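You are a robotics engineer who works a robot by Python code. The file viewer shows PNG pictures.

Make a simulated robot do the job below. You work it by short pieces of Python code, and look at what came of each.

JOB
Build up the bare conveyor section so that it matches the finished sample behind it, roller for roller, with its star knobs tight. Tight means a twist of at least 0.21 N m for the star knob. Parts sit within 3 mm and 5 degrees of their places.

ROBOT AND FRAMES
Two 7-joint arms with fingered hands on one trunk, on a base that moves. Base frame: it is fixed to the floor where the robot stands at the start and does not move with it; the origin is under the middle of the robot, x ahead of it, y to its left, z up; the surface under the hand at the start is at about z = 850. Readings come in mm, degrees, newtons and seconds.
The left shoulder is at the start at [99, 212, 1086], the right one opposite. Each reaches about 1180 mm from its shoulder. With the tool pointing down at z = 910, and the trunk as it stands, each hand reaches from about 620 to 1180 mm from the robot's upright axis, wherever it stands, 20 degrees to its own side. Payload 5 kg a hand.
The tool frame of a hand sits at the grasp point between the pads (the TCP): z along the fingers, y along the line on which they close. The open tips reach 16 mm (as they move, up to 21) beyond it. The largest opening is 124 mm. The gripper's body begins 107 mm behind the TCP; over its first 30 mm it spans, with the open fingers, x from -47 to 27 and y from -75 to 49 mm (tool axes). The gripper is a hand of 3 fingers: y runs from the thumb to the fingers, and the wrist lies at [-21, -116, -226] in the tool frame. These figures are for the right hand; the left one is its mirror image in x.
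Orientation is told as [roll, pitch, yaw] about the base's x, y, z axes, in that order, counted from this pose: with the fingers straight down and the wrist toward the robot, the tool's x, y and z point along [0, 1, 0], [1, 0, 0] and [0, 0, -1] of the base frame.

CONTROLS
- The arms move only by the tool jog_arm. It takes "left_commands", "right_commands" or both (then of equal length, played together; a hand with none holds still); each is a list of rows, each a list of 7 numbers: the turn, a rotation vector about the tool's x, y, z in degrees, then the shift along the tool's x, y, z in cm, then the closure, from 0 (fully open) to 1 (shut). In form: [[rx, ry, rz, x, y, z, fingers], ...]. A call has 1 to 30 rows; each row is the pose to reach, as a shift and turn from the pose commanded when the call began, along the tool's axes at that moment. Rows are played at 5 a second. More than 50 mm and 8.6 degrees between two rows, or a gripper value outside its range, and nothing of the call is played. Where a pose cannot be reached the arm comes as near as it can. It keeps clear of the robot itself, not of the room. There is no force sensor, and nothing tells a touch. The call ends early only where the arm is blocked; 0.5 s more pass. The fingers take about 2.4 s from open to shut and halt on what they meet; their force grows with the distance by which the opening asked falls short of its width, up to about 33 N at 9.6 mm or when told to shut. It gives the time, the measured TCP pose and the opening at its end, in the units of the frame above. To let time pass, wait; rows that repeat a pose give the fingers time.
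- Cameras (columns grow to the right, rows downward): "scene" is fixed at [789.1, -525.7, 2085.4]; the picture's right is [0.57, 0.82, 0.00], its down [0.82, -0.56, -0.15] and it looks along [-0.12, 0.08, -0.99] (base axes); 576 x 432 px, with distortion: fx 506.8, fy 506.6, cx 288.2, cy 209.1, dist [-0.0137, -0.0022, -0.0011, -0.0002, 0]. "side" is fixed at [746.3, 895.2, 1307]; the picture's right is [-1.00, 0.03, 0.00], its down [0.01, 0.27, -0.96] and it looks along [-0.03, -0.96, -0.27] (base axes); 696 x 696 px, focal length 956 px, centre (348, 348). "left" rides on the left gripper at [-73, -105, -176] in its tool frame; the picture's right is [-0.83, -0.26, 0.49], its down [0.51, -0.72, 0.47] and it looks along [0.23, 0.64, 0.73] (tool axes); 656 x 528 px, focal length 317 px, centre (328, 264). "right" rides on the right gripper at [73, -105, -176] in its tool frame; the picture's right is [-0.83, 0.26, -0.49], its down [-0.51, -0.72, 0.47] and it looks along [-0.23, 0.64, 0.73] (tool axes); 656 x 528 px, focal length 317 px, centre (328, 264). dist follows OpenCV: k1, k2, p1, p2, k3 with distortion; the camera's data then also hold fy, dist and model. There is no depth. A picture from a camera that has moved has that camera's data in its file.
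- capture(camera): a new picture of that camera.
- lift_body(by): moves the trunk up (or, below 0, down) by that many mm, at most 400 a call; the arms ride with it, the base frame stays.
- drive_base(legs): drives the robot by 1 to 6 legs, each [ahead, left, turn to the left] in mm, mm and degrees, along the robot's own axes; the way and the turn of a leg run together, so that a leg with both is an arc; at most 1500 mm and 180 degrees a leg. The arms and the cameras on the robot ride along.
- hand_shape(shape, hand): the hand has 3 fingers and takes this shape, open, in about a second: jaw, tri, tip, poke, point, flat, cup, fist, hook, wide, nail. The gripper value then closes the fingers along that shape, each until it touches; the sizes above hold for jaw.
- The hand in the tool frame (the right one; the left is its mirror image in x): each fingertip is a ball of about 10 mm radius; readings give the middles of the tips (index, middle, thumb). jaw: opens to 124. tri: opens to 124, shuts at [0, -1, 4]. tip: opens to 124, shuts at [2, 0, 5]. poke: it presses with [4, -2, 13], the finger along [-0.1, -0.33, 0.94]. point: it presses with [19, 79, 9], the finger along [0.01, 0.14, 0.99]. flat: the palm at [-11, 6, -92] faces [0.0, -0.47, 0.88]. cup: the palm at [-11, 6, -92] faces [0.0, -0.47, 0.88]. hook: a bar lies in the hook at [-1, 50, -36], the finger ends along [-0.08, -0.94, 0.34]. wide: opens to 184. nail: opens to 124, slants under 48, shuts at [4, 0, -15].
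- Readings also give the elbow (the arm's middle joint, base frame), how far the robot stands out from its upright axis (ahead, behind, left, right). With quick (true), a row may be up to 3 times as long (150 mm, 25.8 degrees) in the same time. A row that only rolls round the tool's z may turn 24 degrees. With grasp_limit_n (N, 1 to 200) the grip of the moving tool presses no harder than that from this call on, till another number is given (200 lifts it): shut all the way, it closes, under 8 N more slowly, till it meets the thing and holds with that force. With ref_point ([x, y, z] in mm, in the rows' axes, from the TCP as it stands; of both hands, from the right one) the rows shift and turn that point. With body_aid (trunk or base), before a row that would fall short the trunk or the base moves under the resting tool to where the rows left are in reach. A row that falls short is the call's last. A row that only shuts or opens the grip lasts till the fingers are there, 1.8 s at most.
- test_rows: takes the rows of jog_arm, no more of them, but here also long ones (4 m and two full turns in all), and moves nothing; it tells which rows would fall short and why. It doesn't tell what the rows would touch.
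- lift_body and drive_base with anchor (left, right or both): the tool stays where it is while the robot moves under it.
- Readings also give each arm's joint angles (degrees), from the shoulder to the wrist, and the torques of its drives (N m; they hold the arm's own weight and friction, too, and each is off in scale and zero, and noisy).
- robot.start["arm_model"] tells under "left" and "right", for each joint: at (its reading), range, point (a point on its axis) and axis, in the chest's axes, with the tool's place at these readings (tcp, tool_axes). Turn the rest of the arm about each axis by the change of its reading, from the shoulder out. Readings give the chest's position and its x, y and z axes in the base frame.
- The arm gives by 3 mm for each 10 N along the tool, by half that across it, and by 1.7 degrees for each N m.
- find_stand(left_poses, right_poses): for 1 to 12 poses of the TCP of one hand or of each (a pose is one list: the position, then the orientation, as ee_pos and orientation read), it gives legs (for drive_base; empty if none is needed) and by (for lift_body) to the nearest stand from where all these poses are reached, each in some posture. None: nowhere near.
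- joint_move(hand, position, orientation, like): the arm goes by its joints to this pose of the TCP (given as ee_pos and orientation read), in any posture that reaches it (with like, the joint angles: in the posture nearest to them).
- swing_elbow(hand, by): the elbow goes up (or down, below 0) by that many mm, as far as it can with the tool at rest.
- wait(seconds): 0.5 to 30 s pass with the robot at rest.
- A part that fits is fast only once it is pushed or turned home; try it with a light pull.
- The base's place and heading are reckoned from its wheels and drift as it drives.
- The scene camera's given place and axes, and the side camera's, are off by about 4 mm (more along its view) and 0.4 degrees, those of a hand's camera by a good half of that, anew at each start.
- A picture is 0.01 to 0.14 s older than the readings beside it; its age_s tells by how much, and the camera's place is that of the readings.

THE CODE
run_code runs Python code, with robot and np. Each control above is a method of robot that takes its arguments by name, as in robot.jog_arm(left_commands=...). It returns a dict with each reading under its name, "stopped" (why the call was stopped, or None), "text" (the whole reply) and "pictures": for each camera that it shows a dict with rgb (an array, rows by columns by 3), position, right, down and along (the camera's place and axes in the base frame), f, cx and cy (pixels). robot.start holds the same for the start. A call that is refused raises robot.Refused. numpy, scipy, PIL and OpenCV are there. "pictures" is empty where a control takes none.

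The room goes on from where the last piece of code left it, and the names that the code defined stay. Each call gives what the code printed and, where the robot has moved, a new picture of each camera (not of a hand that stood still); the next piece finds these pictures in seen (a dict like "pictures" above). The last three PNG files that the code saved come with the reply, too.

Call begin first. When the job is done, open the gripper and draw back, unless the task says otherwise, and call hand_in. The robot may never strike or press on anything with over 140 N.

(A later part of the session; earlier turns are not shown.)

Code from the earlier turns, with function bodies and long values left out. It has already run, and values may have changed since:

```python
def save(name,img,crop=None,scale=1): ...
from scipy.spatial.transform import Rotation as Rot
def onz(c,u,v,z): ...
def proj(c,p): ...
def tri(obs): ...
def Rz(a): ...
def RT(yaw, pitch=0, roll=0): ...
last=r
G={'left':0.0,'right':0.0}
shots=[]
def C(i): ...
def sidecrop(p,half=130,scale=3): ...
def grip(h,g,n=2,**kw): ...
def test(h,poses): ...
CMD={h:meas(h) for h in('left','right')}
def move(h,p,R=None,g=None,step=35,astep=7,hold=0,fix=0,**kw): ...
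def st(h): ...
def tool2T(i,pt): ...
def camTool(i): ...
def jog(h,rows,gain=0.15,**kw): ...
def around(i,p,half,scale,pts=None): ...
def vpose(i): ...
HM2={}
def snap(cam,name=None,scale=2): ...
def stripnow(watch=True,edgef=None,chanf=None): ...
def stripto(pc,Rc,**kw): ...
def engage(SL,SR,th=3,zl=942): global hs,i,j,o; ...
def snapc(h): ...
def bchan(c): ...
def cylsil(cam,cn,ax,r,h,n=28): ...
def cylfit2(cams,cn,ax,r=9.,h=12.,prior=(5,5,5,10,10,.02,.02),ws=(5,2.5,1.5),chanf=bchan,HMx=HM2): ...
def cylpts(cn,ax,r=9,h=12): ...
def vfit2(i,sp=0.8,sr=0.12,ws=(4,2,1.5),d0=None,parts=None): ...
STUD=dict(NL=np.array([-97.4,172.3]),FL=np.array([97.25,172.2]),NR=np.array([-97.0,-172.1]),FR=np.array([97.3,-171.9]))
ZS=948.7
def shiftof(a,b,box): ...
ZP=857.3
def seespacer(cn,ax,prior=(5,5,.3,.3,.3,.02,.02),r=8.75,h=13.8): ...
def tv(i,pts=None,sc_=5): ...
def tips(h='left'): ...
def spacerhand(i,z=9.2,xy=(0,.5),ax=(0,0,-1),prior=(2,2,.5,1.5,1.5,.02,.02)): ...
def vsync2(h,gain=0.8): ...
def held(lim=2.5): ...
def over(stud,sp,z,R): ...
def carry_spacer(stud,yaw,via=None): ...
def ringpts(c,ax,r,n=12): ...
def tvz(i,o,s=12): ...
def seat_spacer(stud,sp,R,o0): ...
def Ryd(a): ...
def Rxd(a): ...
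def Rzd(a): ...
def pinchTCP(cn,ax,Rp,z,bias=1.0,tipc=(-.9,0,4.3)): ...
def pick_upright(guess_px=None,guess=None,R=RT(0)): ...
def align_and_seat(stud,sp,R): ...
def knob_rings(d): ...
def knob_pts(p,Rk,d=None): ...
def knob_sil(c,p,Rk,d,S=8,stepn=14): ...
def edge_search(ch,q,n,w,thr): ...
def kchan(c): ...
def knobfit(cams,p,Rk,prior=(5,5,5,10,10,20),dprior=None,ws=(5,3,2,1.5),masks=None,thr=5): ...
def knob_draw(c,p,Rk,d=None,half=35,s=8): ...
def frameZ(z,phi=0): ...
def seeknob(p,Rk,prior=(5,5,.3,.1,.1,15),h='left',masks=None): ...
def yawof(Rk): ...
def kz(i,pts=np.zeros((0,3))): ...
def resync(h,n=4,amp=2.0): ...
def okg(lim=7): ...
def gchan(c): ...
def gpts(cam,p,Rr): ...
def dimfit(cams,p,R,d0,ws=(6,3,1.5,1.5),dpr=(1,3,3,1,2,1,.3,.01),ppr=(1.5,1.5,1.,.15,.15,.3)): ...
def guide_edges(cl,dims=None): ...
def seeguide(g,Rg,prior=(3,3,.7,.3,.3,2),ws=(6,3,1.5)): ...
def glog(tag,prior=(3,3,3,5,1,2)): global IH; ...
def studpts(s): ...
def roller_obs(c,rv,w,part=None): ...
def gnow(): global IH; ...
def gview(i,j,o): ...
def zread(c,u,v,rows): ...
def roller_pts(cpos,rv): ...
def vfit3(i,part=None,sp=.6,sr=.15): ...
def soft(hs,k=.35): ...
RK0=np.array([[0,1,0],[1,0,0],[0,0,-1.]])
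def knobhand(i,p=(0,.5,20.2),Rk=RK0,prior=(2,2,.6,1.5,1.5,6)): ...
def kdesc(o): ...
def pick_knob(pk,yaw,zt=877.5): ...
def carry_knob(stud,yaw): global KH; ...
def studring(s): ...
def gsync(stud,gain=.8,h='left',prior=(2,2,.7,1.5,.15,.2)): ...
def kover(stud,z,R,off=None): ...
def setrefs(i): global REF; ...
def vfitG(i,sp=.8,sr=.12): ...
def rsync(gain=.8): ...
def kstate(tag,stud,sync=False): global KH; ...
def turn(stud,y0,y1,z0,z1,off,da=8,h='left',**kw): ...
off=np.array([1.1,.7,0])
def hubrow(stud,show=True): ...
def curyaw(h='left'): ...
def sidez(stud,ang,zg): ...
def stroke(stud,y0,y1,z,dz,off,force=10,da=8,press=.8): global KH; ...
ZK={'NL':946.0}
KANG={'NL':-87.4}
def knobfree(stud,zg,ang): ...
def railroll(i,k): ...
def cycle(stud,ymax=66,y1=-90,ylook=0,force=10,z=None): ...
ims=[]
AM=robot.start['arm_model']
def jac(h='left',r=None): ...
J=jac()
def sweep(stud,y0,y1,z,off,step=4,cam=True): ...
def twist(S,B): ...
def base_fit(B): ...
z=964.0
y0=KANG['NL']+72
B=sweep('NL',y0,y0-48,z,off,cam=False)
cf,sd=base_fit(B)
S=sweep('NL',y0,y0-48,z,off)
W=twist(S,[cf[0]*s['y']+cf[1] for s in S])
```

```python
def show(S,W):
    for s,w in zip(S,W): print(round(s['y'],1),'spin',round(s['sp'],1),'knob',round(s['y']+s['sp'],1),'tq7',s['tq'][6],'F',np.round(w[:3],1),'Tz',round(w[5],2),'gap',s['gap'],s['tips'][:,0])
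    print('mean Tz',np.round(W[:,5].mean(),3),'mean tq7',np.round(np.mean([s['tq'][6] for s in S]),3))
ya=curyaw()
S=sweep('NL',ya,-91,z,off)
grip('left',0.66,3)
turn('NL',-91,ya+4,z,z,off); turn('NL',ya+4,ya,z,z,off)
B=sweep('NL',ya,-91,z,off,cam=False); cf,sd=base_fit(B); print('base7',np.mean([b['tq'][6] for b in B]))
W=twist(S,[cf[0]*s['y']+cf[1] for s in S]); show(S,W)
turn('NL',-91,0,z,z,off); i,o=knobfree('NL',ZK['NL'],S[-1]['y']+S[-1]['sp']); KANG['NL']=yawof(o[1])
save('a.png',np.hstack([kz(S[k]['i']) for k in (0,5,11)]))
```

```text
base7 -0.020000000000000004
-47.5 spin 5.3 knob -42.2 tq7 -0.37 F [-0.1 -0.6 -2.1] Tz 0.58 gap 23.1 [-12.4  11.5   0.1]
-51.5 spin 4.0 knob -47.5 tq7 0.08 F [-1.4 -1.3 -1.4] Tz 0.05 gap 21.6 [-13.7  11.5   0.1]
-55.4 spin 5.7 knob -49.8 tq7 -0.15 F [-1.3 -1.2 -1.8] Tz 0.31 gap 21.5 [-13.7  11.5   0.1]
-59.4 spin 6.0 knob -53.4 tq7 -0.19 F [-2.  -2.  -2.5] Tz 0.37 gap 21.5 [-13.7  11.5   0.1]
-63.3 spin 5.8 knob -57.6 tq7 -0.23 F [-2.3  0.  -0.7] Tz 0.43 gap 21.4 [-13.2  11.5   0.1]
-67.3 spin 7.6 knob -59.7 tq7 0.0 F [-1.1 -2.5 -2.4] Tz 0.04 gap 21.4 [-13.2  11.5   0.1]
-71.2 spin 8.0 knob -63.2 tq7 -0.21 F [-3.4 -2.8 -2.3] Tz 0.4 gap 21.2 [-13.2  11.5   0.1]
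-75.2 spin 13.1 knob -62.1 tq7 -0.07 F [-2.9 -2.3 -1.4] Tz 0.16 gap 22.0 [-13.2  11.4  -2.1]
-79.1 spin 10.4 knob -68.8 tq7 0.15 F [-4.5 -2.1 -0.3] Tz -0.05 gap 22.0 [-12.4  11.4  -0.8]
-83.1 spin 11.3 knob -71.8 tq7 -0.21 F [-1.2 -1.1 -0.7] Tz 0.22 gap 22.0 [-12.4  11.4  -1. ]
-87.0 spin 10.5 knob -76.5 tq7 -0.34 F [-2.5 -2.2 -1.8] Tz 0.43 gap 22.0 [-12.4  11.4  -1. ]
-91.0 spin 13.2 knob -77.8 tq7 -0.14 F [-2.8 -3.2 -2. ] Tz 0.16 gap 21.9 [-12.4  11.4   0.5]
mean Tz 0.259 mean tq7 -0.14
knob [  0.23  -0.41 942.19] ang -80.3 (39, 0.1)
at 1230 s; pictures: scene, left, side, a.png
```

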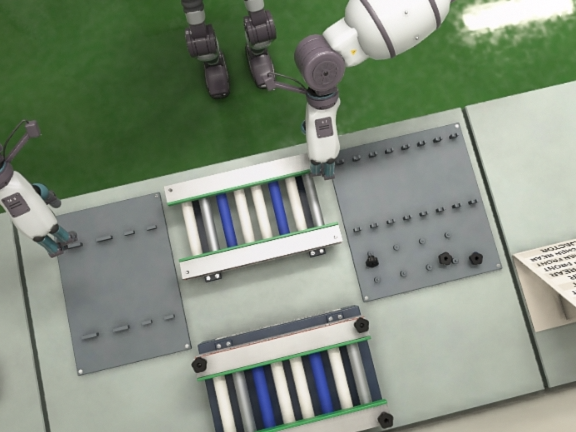

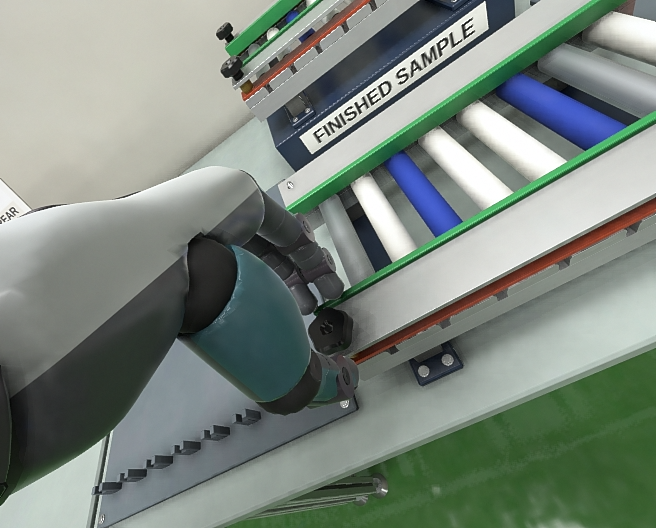

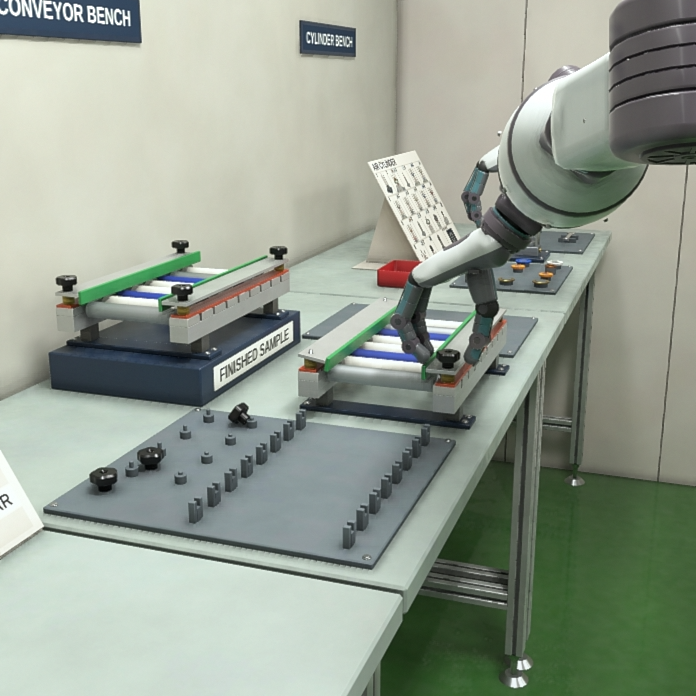

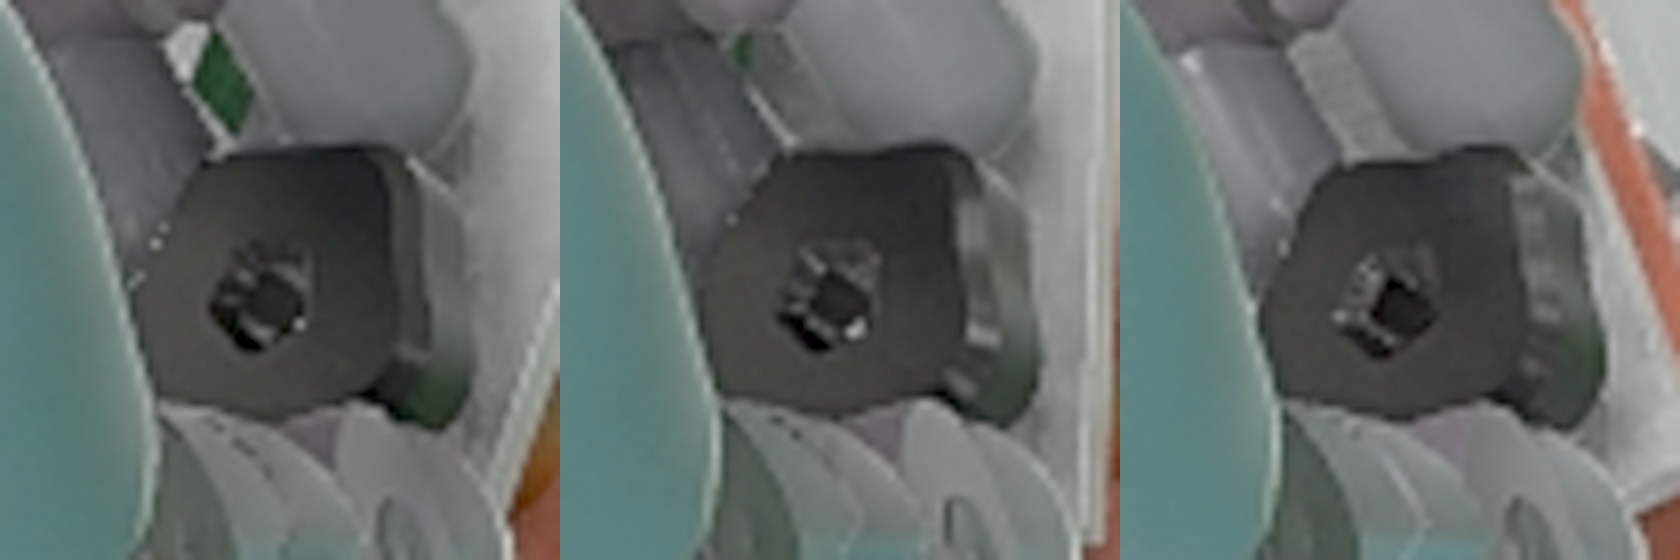

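```python
st('left'); i=rsync(1.0)
move('left',kover('NL',z,RT(0),off),RT(0),gain=0); i=rsync(.8); st('left')
print(np.round(np.degrees(Rot.from_matrix(vpose(i)[1]@CMD['left'][1].T).as_rotvec()),2))
```

```text
left p [-95.4 174.3 964.3] err [2.7 3.1 0.3] rpy [-0.3 -0.3  0. ] gap 42.5 q [ 128   48 -112  123   50  -67   87]
rsync vis-cmd [1.11 1.92 1.15] 175
rsync vis-cmd [-0.93  0.22 -0.98] 174
left p [-99.1 171.5 962.5] err [-0.2  0.1 -0.7] rpy [-0.2 -0.3 -0.2] gap 42.5 q [ 128   48 -112  123   50  -68   87]
[-0.17 -0.2  -0.14]
at 1230 s; pictures: scene, side
```

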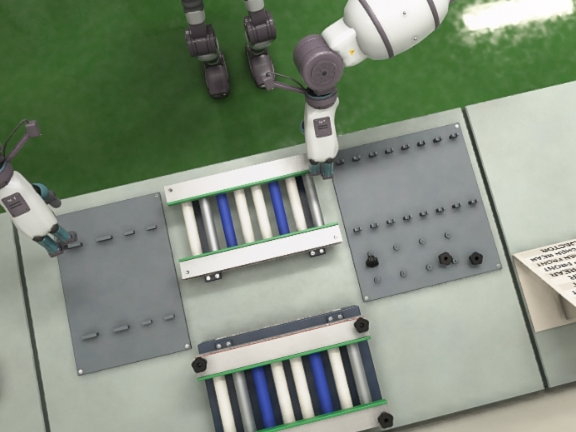

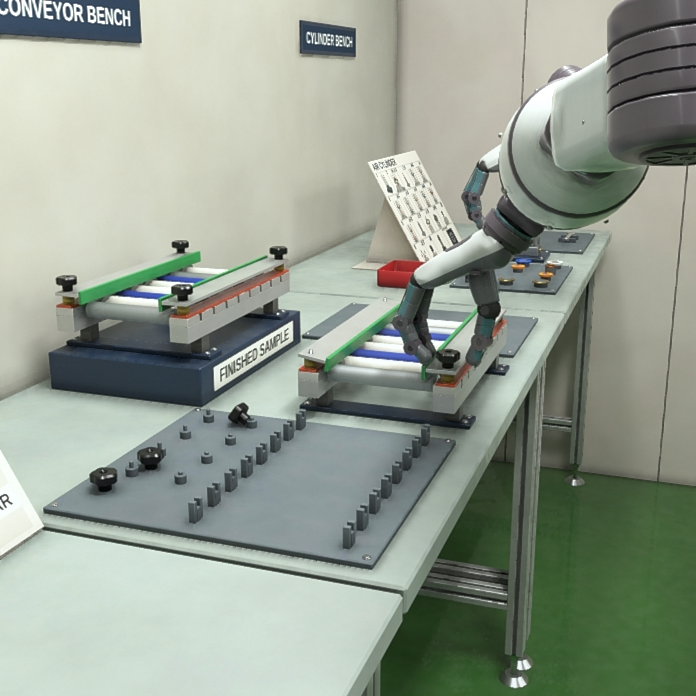

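```python
def turn(stud,y0,y1,z0,z1,off,da=8,h='left',**kw):
    p0,Ra=CMD[h]; n=max(1,int(np.ceil(abs(y1-y0)/da))); rows=[]
    for k in range(1,n+1):
        Rk_=RT(y0+(y1-y0)*k/n); p=kover(stud,z0+(z1-z0)*k/n,Rk_,off)
        rows.append(list(Rot.from_matrix(Ra.T@Rk_).as_rotvec(degrees=True))+list(Ra.T@(p-p0)/10)+[G[h]])
    r=jog(h,rows,gain=0 if G[h]>.9 else .2,**kw)
    if r.get('stopped'): raise RuntimeError(r['stopped'])
    return r
def tighten(stud,y0,span,z,off,force=200,step=4):
    turn(stud,curyaw(),y0+4,CMD['left'][0][2],z,off); turn(stud,y0+4,y0,z,z,off)
    B=sweep(stud,y0,y0-span,z,off,step=step,cam=False); cf,sd=base_fit(B); print('base7',np.round(np.mean([b['tq'][6] for b in B]),3))
    turn(stud,y0-span,y0,z,z,off); st('left')
    grip('left',1.0,5,grasp_limit_n=force); print(tips())
    S=sweep(stud,y0,y0-span,z,off,step=step); W=twist(S,[cf[0]*s['y']+cf[1] for s in S]); show(S,W); st('left')
    grip('left',0.66,3)
    return S,W
off=np.array([.8,.5,0]); z=963.8
S,W=tighten('NL',KANG['NL']+72,64,z,off)
turn('NL',curyaw(),0,z,z,off); i,o=knobfree('NL',ZK['NL'],S[-1]['y']+S[-1]['sp']); KANG['NL']=yawof(o[1]); st('left')
save('a.png',np.hstack([kz(S[k]['i']) for k in (0,8,15)]))
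```

```text
base7 -0.036
left p [-99.4 171.2 964.3] err [-1.1 -0.3  0.4] rpy [-0.1  0.2 -8.2] gap 42.5 q [ 126   50 -110  122   52  -63   77]
(24.5, [[-11.6, 19.6, 4.7], [13.0, 23.0, 3.7], [-0.3, -21.8, 2.3]])
-12.3 spin 4.8 knob -7.5 tq7 0.01 F [-0.9  0.4 -1.1] Tz 0.03 gap 25.3 [-12.3  12.8  -1.9]
-16.3 spin 8.6 knob -7.6 tq7 0.04 F [-0.6  2.1 -0.5] Tz -0.0 gap 22.7 [-12.3  13.2  -2.2]
-20.3 spin 11.4 knob -8.8 tq7 0.17 F [-3.   2.8  1.1] Tz -0.04 gap 22.2 [-12.3  13.2  -3.6]
-24.3 spin 14.0 knob -10.3 tq7 0.0 F [-4.6  0.8 -0.2] Tz 0.24 gap 22.5 [-12.4  13.5  -3.6]
-28.3 spin 14.1 knob -14.1 tq7 -0.08 F [-4.3  1.3  1.5] Tz 0.3 gap 22.6 [-12.4  13.5  -2.9]
-32.3 spin 14.5 knob -17.8 tq7 -0.2 F [-3.6  2.7  1.3] Tz 0.44 gap 22.7 [-12.4  13.5  -2.9]
-36.3 spin 10.9 knob -25.4 tq7 -0.09 F [-2.1  2.7  0. ] Tz 0.25 gap 22.7 [-12.9  13.5  -2.2]
-40.3 spin 10.3 knob -30.0 tq7 -0.16 F [-2.7  1.6 -1.3] Tz 0.37 gap 22.5 [-13.2  13.5  -1. ]
-44.3 spin 10.5 knob -33.7 tq7 -0.39 F [-3.  -0.1 -0.7] Tz 0.62 gap 22.6 [-13.2  13.5  -1. ]
-48.3 spin 10.4 knob -37.9 tq7 -0.23 F [-3.5  2.6 -0.8] Tz 0.51 gap 22.6 [-13.2  12.5  -1. ]
-52.3 spin 12.5 knob -39.8 tq7 -0.24 F [-2.3  0.8 -1.2] Tz 0.42 gap 22.7 [-13.2  12.5  -1.1]
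-56.3 spin 10.5 knob -45.8 tq7 -0.22 F [-2.6  1.1 -0.5] Tz 0.4 gap 22.6 [-13.2  12.5  -0.9]
-60.3 spin 9.2 knob -51.1 tq7 -0.39 F [ 5.5  2.5 -3.3] Tz 0.25 gap 22.8 [-12.3  11.7   0.8]
-64.3 spin 7.8 knob -56.5 tq7 -0.21 F [ 2.9  2.3 -0.7] Tz 0.12 gap 23.5 [-12.3  11.7   0.2]
-68.3 spin -2.1 knob -70.4 tq7 -0.57 F [ 2.2  0.4 -0.9] Tz 0.56 gap 23.6 [-12.3  11.7  -0.8]
-72.3 spin 1.4 knob -70.9 tq7 -0.41 F [ 3.6  2.  -1.4] Tz 0.33 gap 23.6 [-12.3  11.3  -3.2]
mean Tz 0.298 mean tq7 -0.186
left p [-100.8  172.7  962.1] err [-2.5  0.1 -1.7] rpy [ -0.4  -0.1 -71.2] gap 23.6 q [ 123   53 -108  108  105  -42  -24]
knob [  0.06  -0.07 942.62] ang -47.1 (27, 0.23)
left p [-98.2 171.2 964.4] err [-0.2 -0.2  0.5] rpy [-0.2 -0.2  0.4] gap 43.5 q [ 126   48 -110  123   50  -69   87]
at 1260 s; pictures: scene, side, a.png
```

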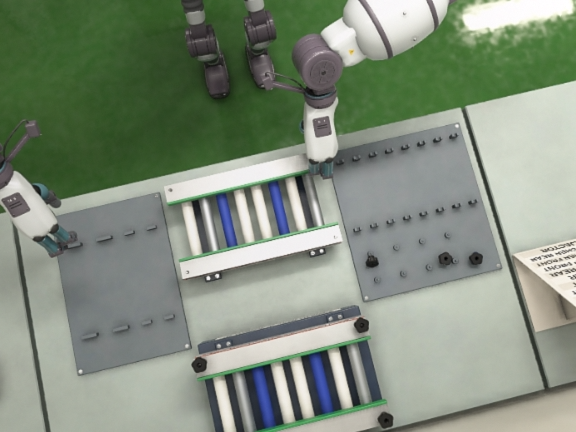

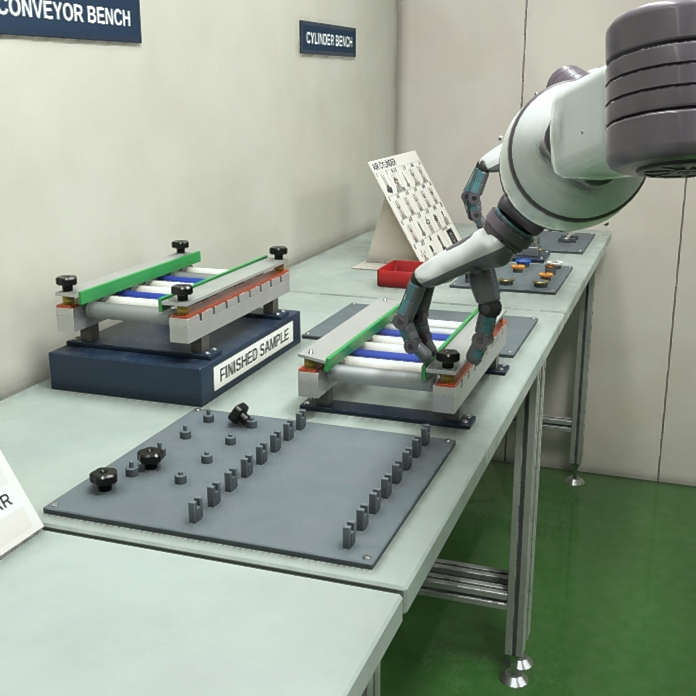

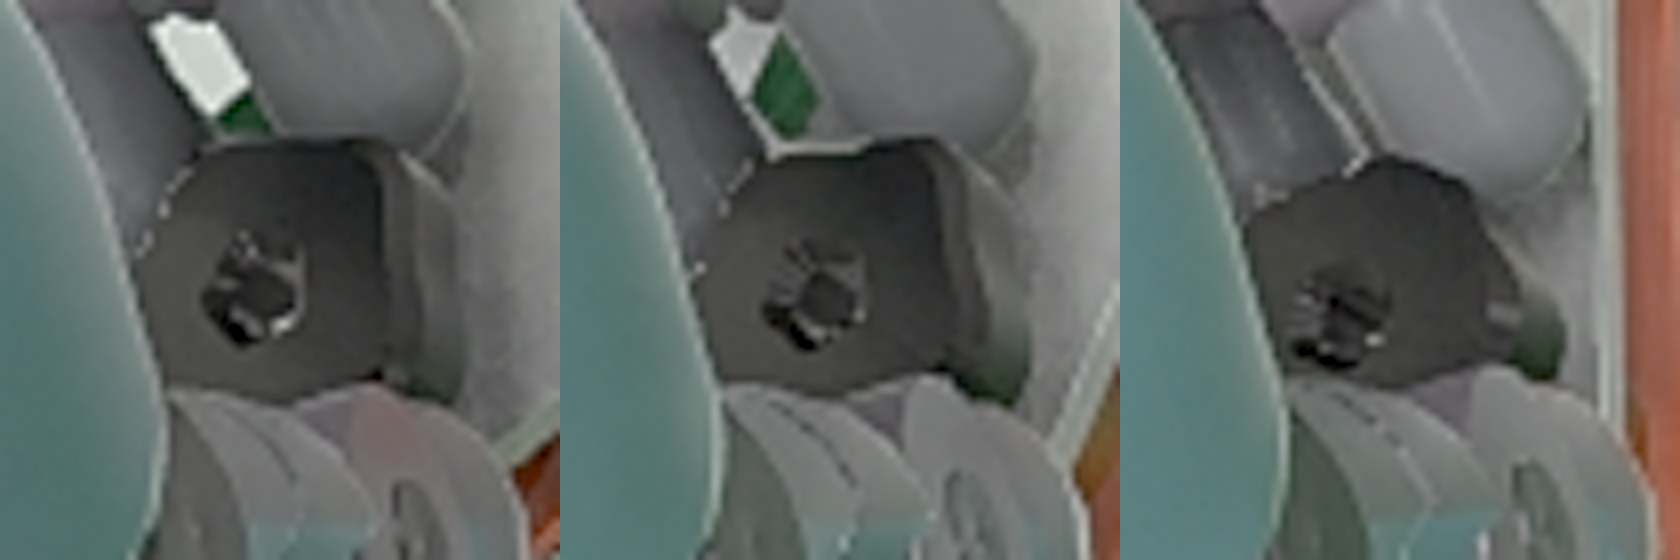

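```python
TIGHT={'NL':0.43}
move('left',kover('NL',1010,RT(0),off),RT(0),step=12)
i=snapc('left'); vfitG(i); o=knobfit([C(i)],np.array([*STUD['NL'],942.2]),Rz(-47),prior=(.5,.5,1.5,.3,.3,25),ws=(4,2.5,1.5),masks=[HM2['left']],thr=4); print(o[0],yawof(o[1]),o[3:]); KANG['NL']=yawof(o[1])
a=knob_draw(C(i),o[0],o[1])
move('left',[100,400,1010],RT(5),step=40)
move('left',[200,500,945],RT(10),step=30)
ims=[a]; KN={}
for nm,g in (('B',(222.5,497.5)),('C',(205.5,425.5))):
    best=None
    for a0 in (0,24,48):
        i,pk,Rk,o=seeknob([*g,ZP],Rz(a0),prior=(5,5,.3,.1,.1,25),masks=[HM2['left']])
        if best is None or o[3]/(o[4]+.15)>best[0]: best=(o[3]/(o[4]+.15),i,pk,Rk,o)
    _,i,pk,Rk,o=best; KN[nm]=(pk,yawof(Rk)); print(nm,pk,yawof(Rk),o[3:]); ims.append(knob_draw(camTool(i),o[0],o[1]))
PEG=np.array([(u,v) for u in(151,215) for v in(256,320,384,448)],float)
for nm in KN:
    pk,a0=KN[nm]
    for k in(-2,-1,0,1,2):
        yw=a0+72*k; T=np.array([[-12.3,28.6],[12.3,28],[0,-29],[-12.5,21.4],[12.5,22],[0,-23]])@RT(yw)[:2,:2].T+pk[:2]
        print(nm,round(yw),'min peg dist',np.round(np.linalg.norm(T[:,None]-PEG[None],axis=2).min(),1))
save('a.png',np.hstack(ims))
```

```text
[-97.34 172.16 941.91] -40.76524091266233 (32, 0.14)
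B [222.88 497.09 857.27] 31.377975041543785 (56, 0.19)
C [206.1  424.39 857.4 ] 12.84305167350448 (60, 0.25)
B -113 min peg dist 20.4
B -41 min peg dist 30.2
B 31 min peg dist 37.9
B 103 min peg dist 25.5
B 175 min peg dist 41.2
C -131 min peg dist 8.9
C -59 min peg dist 10.7
C 13 min peg dist 11.8
C 85 min peg dist 6.5
C 157 min peg dist 23.9
at 1265 s; pictures: scene, left, side, a.png
```

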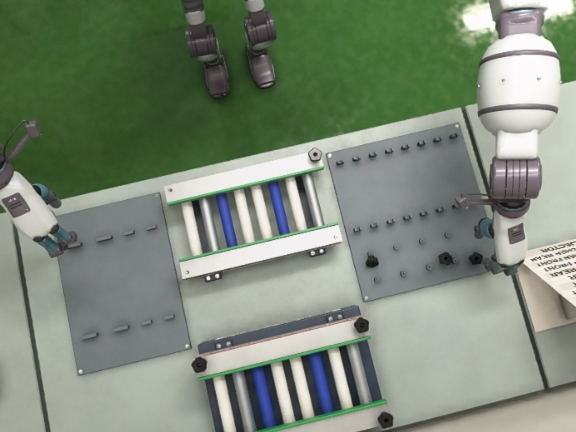

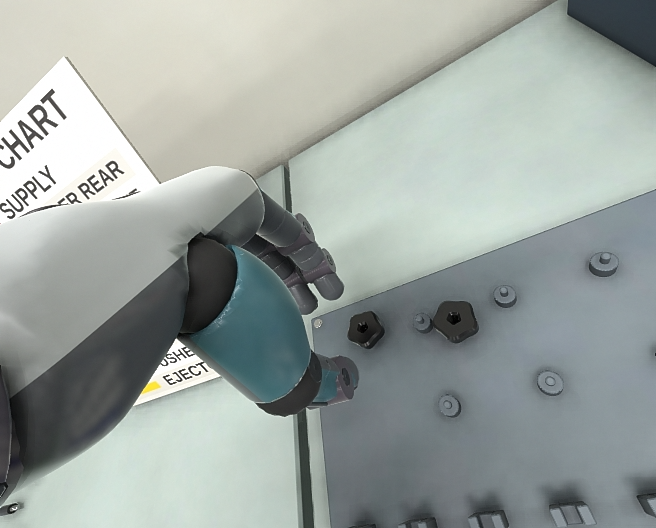

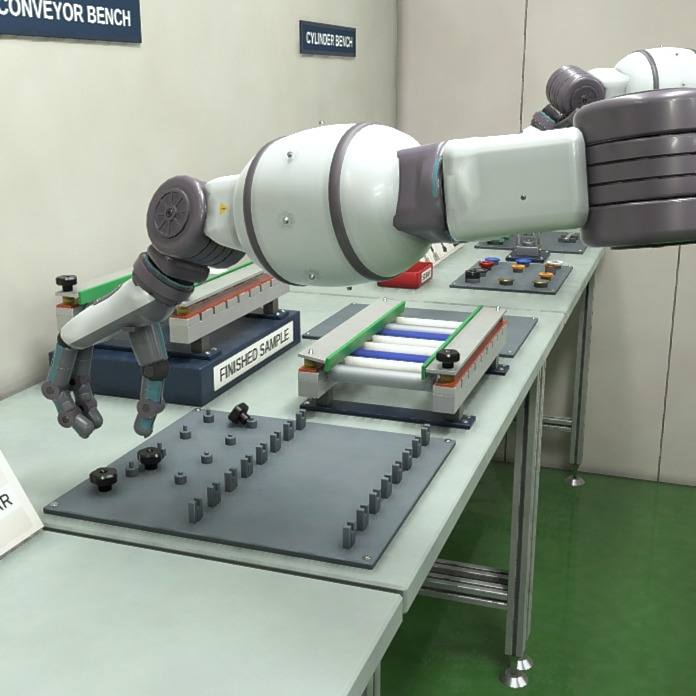

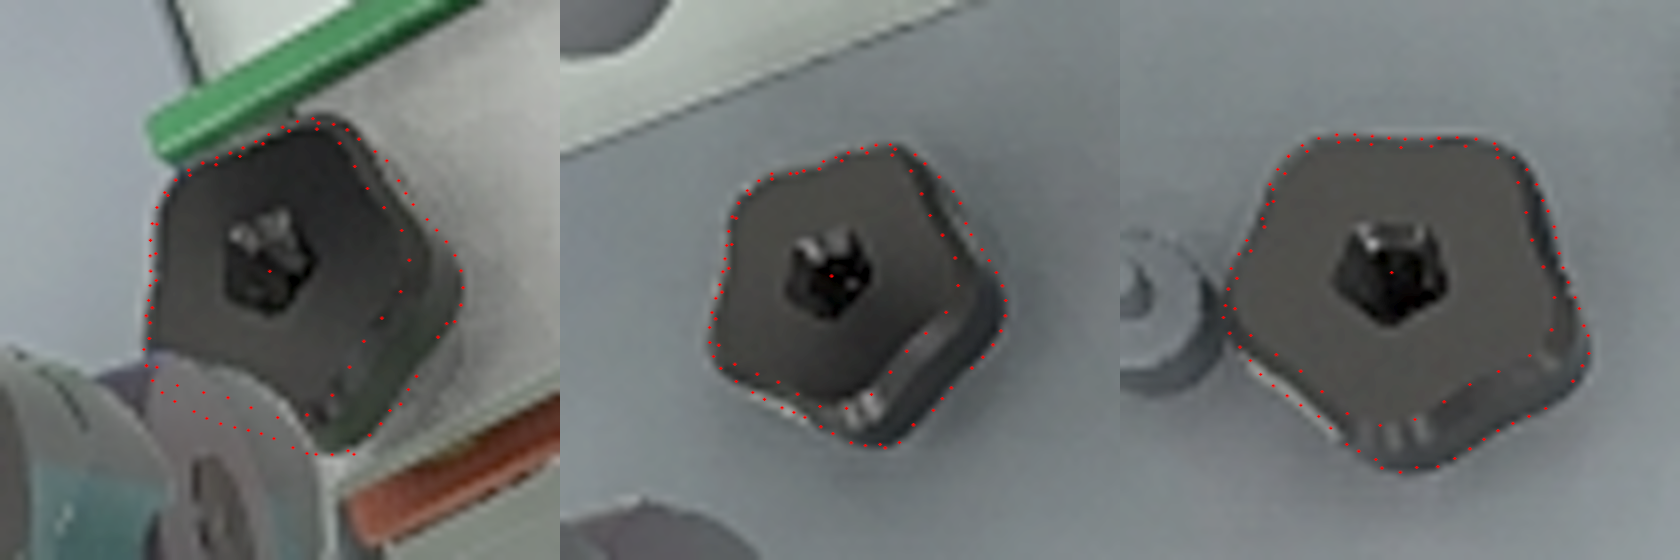

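```python
ic=best[1]
print(tri([(C(ic),66,57),(C(444),103,61)]))
sc_i=snap('scene'); 
try:
    cs=C(sc_i)
except Exception as e: cs=shots[sc_i]
print(onz(cs,513.5,253.5,851),onz(cs,535,331,851))
print(test('left',[(np.array([207,523,922.]),RT(31.4)),(np.array([222.9,497.1,877.]),RT(31.4)),(np.array([206,424,877.]),RT(-10))]))
```

```text
(array([ 388.61,  596.1 , 1111.87]), [array([2.3, 1.2]), array([-1. , -0.6])])
[234.12 588.78 851.  ] [423.43 583.27 851.  ]
every row is in reach
left fingertips at the last pose, as now bent (base frame): [[972.0, -200.0, 872.0], [985.0, -180.0, 872.0], [925.0, -158.0, 874.0]]
at 1265 s; pictures: scene, side
```

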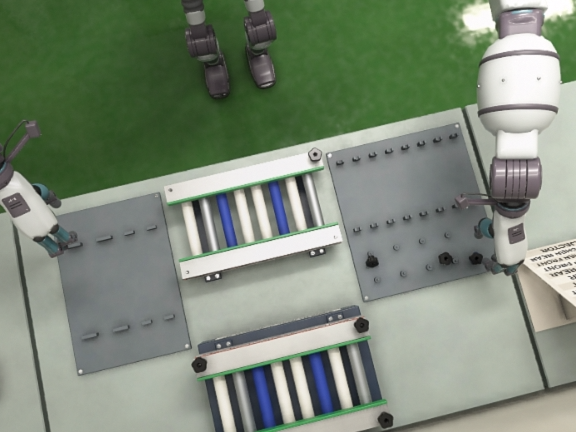

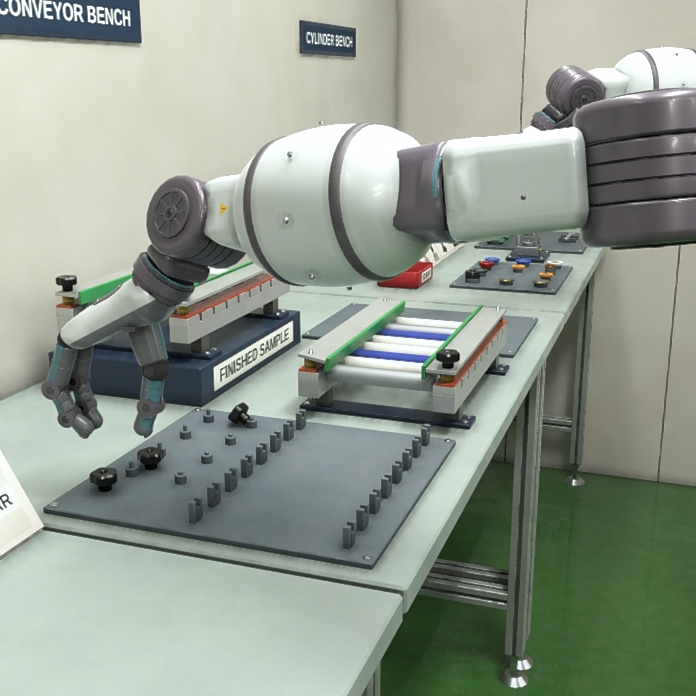

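```python
print(test('right',[(np.array([-140,-520,1120.]),RT(0))])[:60])
move('right',[-140,-520,1120],RT(0),step=35)
i,o,a=pick_knob(KN['B'][0],KN['B'][1]); KH=o; okg(20)
p,Rc=CMD['left']; move('left',[p[0],p[1],915],Rc,step=8); move('left',[170,440,990],RT(15),step=20)
def carry_knob(stud,yaw,dv=30):
    global KH
    p,R0=CMD['left']; R=RT(yaw); s=STUD[stud]
    move('left',[p[0],p[1],1015],R0,step=15); okg(20)
    move('left',[s[0],s[1]+dv,1015],R,step=28,astep=4); okg(20)
    move('left',[s[0],s[1]+dv,980],R,step=12)
    i=snapc('left'); KH=knobhand(i,KH[0],KH[1],prior=(2,2,.3,1,1,6)); print(kdesc(KH))
    return i
i=carry_knob('NR',0); R=RT(0)
i=gsync('NR'); setrefs(i)
save('a.png',np.hstack([a,knob_draw(camTool(i),KH[0],KH[1]),around(i,np.array([*STUD['NR'],ZS]),14,20,studring(STUD['NR']))])); st('left')
```

```text
every row is in reach
right fingertips at the last pose, as 
[222.87 497.56 857.38] 31.48872352566596 (67, 0.2)
left p [223.  497.3 877.8] err [ 0.3 -0.2  0.3] rpy [ 0.1 -0.2 31.3] gap 37.2 q [ 112   38 -103   53   64  -52   61]
(26.0, [[-11.4, 21.9, 4.9], [12.1, 21.5, 3.5], [-0.2, -21.6, 3.2]])
(25.3, [[-11.4, 21.9, 4.9], [12.7, 22.7, 5.2], [-0.2, -21.6, 3.2]])
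bottom [ 0.19  1.94 20.13] head [0.15 2.24 4.43] tilt [-0.1  1.1] spin 0.9 n 39 e 0.24
gap 25.3; gap 24.6; gap 25.4; bottom [-0.35  1.76 20.14] head [-0.38  2.12  4.44] tilt [-0.1  1.3] spin 4.2 n 39 e 0.16
gsync NR vis-cmd [-0.38 -0.69  0.6 ] hole z 942.5 roll -0.9 (65, 0.11)
ref N [-97.33  -0.15 942.68] -0.9 (62, 0.1)
ref F [ 95.2    0.22 943.65] -8.5 (32, 0.18)
left p [ -97.4 -142.2  981.9] err [-0.   0.5  1.1] rpy [-0.1 -0.1  0.1] gap 25.7 q [ 123   10 -102  103   56  -82   99]
at 1284 s; pictures: scene, right, left, side
```

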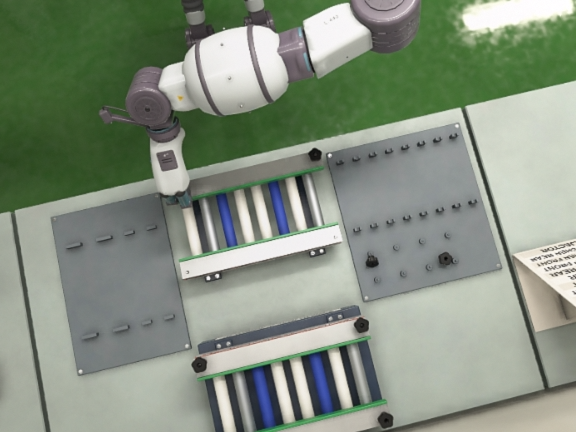

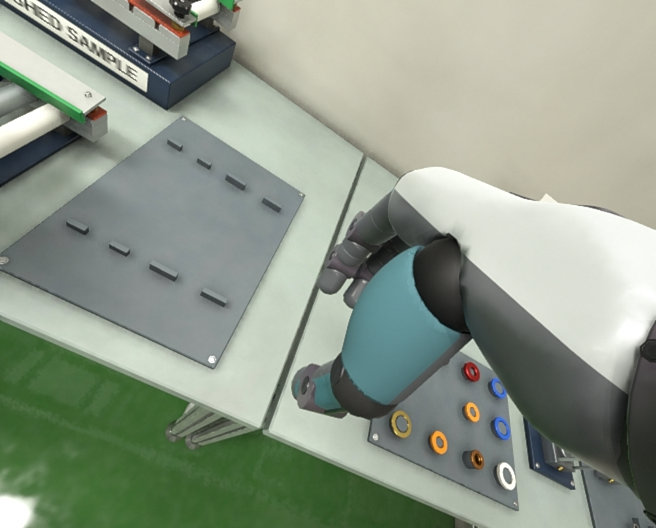

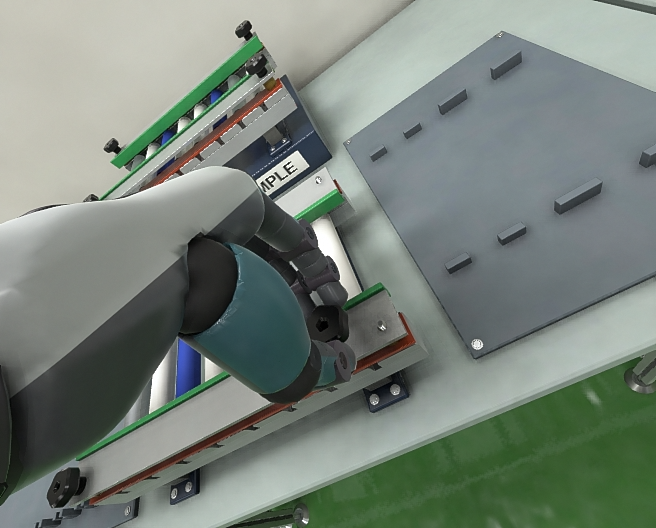

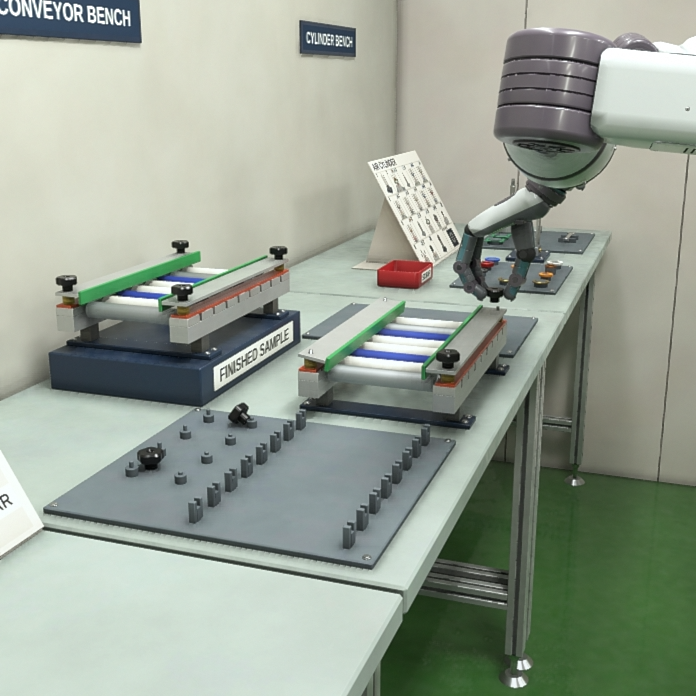

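```python
save('b.png',np.hstack([knob_draw(camTool(i),KH[0],KH[1]),around(i,np.array([*STUD['NR'],ZS]),14,20,studring(STUD['NR'])-[0,0,0]*np.array([0,0,1]))]))
```

```text
at 1284 s; pictures: b.png
```

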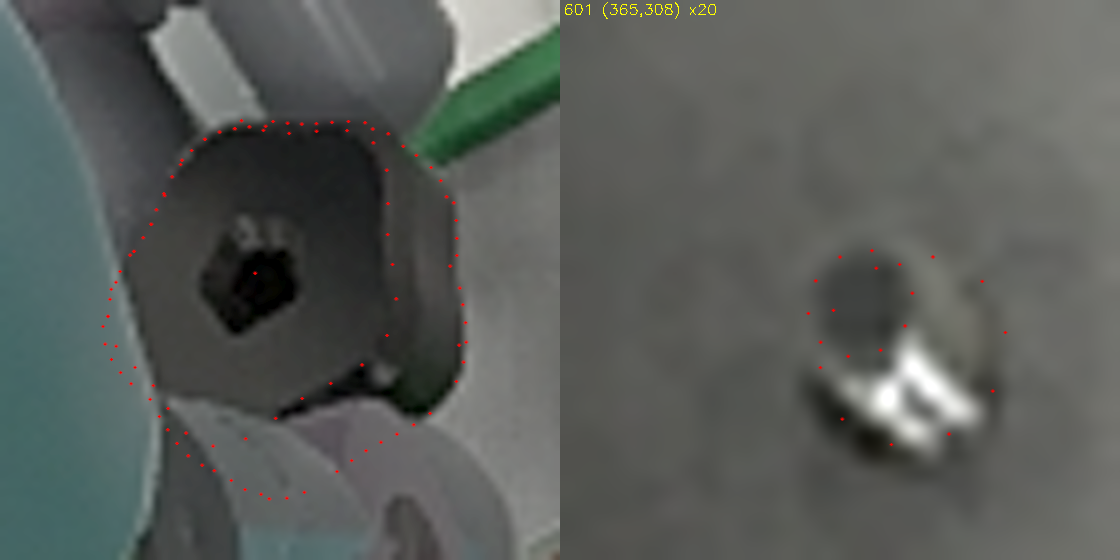

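```python
def put_knob(stud,R):
    global KH
    for it in range(3):
        move('left',kover(stud,972.5 if it<2 else 971.5,R),R,step=10,gain=0)
        i=rsync(); KH=knobhand(i,KH[0],KH[1],prior=(2,2,.3,1,1,6)); e=tool2T(i,KH[0])-[*STUD[stud],ZS]; print(kdesc(KH),'err',np.round(e,2))
        if np.linalg.norm(e[:2])<.7: break
        move('left',kover(stud,975,R),R,step=10,gain=0)
    ims=[]; off=KH[0].copy(); k0=KH
    for z in (969.5,967,965):
        move('left',kover(stud,z,R,off),R,step=2,gain=0); i,o,a=kstate(str(z),stud); ims.append(a)
        sh=np.linalg.norm(proj(camTool(i),o[0]+16*o[1][:,2])-proj(camTool(i),k0[0]+16*k0[1][:,2])); print('shift px',round(sh,2))
        if sh>1.6: break
    return off,np.hstack(ims)
off,a=put_knob('NR',R); save('a.png',a)
```

```text
rsync vis-cmd [1.   0.54 1.27] 70
bottom [ 0.01  1.68 20.12] head [-0.02  2.07  4.43] tilt [-0.1  1.5] spin 3.1 n 36 e 0.21 err [0.96 0.86 4.95]
rsync vis-cmd [-0.87 -0.31 -1.23] 64
bottom [ 0.02  1.42 20.12] head [-0.    1.84  4.43] tilt [-0.1  1.6] spin 1.5 n 37 e 0.11 err [-1.13 -0.32  2.44]
rsync vis-cmd [ 0.09  0.41 -0.61] 72
bottom [ 0.02  1.35 20.12] head [0.   1.82 4.43] tilt [-0.1  1.7] spin 1.3 n 37 e 0.15 err [0.04 0.39 2.07]
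969.5 cmd z 969.5 meas [ -98.7 -172.5  970. ] vis [ -98.4 -172.6  969.6] knob [-0.13 -0.52  0.9 ] bottom [ 0.02  1.26 20.04] head [-0.05  1.81  4.34] tilt [-0.3  2. ] spin 1.1 n 38 e 0.16 gap 24.1 tq [49.28, 1.13, 18.58, -2.92, -1.14, -0.28, -0.32]
shift px 0.06
967 cmd z 967.0 meas [ -98.4 -172.9  967.6] vis [ -98.3 -172.7  967.3] knob [ 0.01 -0.54 -1.37] bottom [ 0.05  1.29 20.01] head [-0.02  1.79  4.32] tilt [-0.3  1.8] spin 1.7 n 35 e 0.15 gap 24.1 tq [48.15, -0.79, 18.91, -3.01, -1.3, -0.27, 0.14]
shift px 0.04
965 cmd z 965.0 meas [ -97.5 -171.5  965.9] vis [ -98.1 -171.9  965.1] knob [ 0.19  0.64 -3.67] bottom [ 0.45  1.23 20.07] head [0.45 1.79 4.38] tilt [0. 2.] spin 3.0 n 36 e 0.24 gap 24.1 tq [48.84, -0.18, 20.16, -3.62, -0.98, 0.25, 0.14]
shift px 0.66
at 1290 s; pictures: scene, left, side, a.png
```

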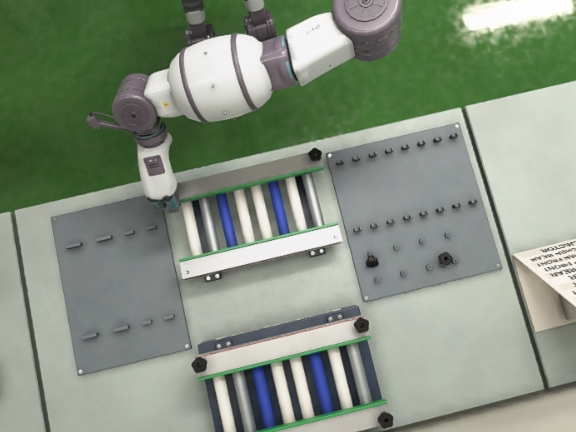

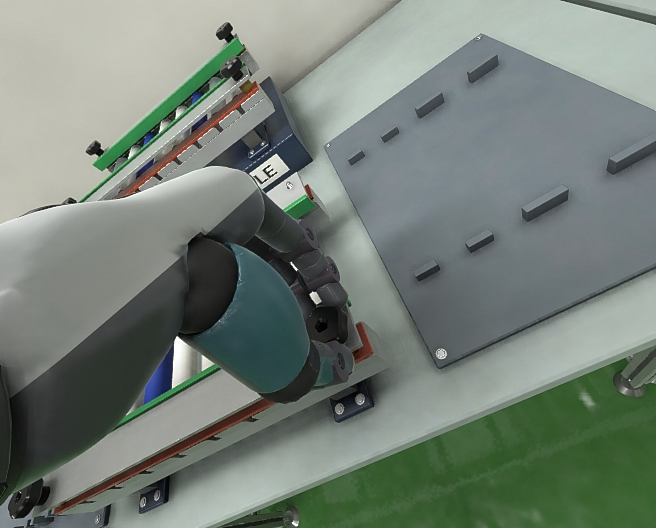

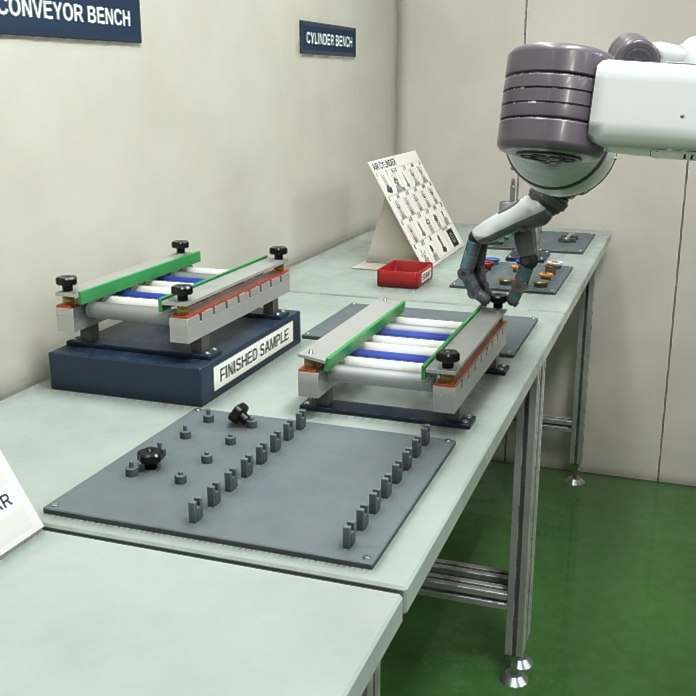

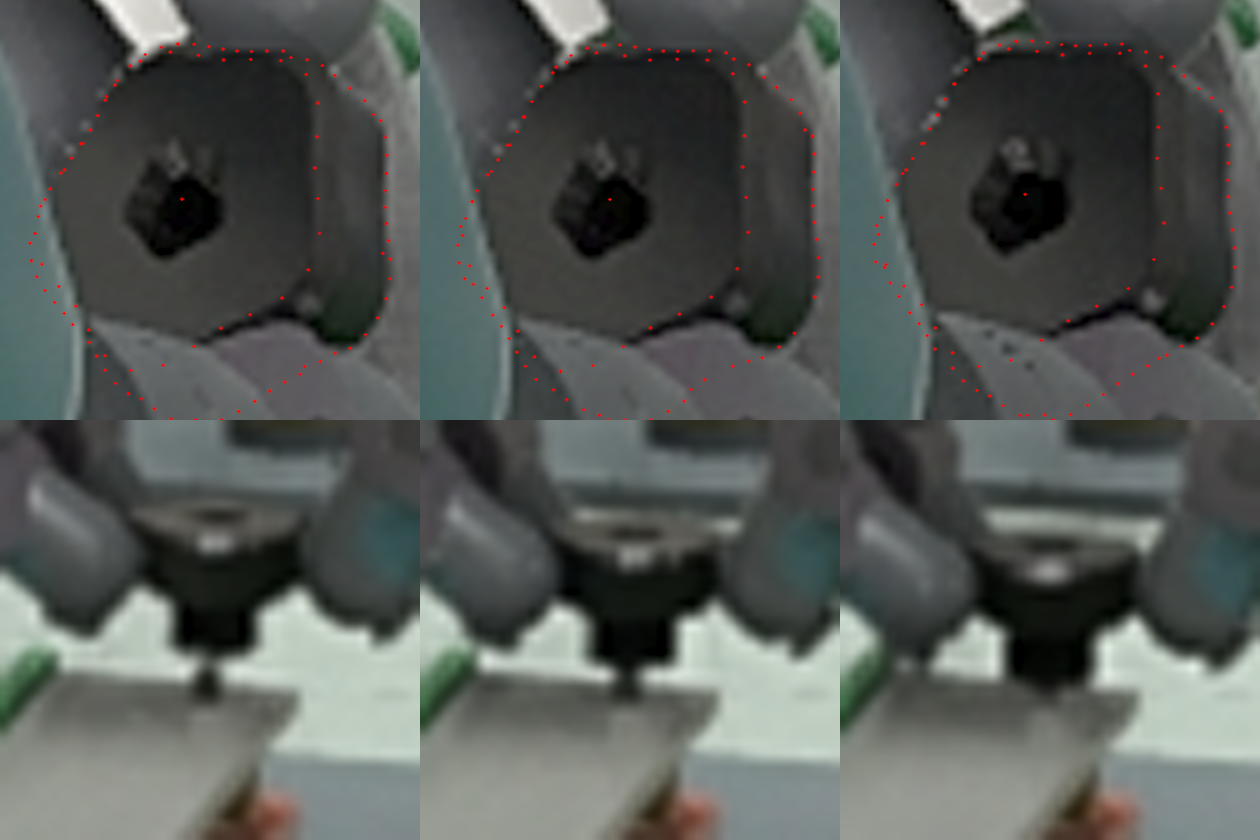

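```python
off=np.array([.4,1.0,0])
print(test('left',[(kover('NR',965,RT(y),off),RT(y)) for y in (-30,-60,-90,-45,0,30,50,66)])[:200])
print(last.get('left joints allow a turn about the tool\'s z of'))
turn('NR',0,-90,964.8,964.5,off,da=6); i,o,a=kstate('-90','NR'); st('left')
move('left',kover('NR',965.5,RT(-90),off),RT(-90),step=2,gain=0)
grip('left',0.66,3)
turn('NR',-90,0,965.5,965.5,off)
i,o=knobfree('NR',945.7,-88); KANG['NR']=yawof(o[1]); ZK['NR']=o[0][2]
save('a.png',np.hstack([knob_draw(C(i),o[0],o[1]),sidecrop(np.array([*STUD['NR'],953]),28,10)])); st('left')
```

```text
every row is in reach
left fingertips at the last pose, as now bent (base frame): [[481.0, -620.0, 960.0], [464.0, -602.0, 961.0], [441.0, -641.0, 961.0]]
[240.0, -100.0]
-90 cmd z 964.5 meas [ -96.2 -169.7  965.7] vis [ -96.6 -172.4  965.5] knob [ 0.35 -0.92 -3.26] bottom [-0.04  0.51 20.11] head [-0.16  0.87  4.41] tilt [-0.4  1.3] spin 5.5 n 38 e 0.15 gap 24.7 tq [52.23, -3.09, 20.03, -1.94, 0.96, 1.67, 0.01]
left p [ -96.2 -169.7  965.7] err [1.2 1.4 1.2] rpy [  0.1  -0.4 -90.3] gap 24.7 q [115  16 -96  88 102 -49 -23]
knob [  0.03  -0.   945.85] ang -89.7 (32, 0.21)
left p [ -98.  -172.   967.3] err [-0.   0.4  1.4] rpy [-0.1  0.1  0. ] gap 42.2 q [ 122    6 -104  100   57  -80  101]
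at 1298 s; pictures: scene, left, side, a.png
```

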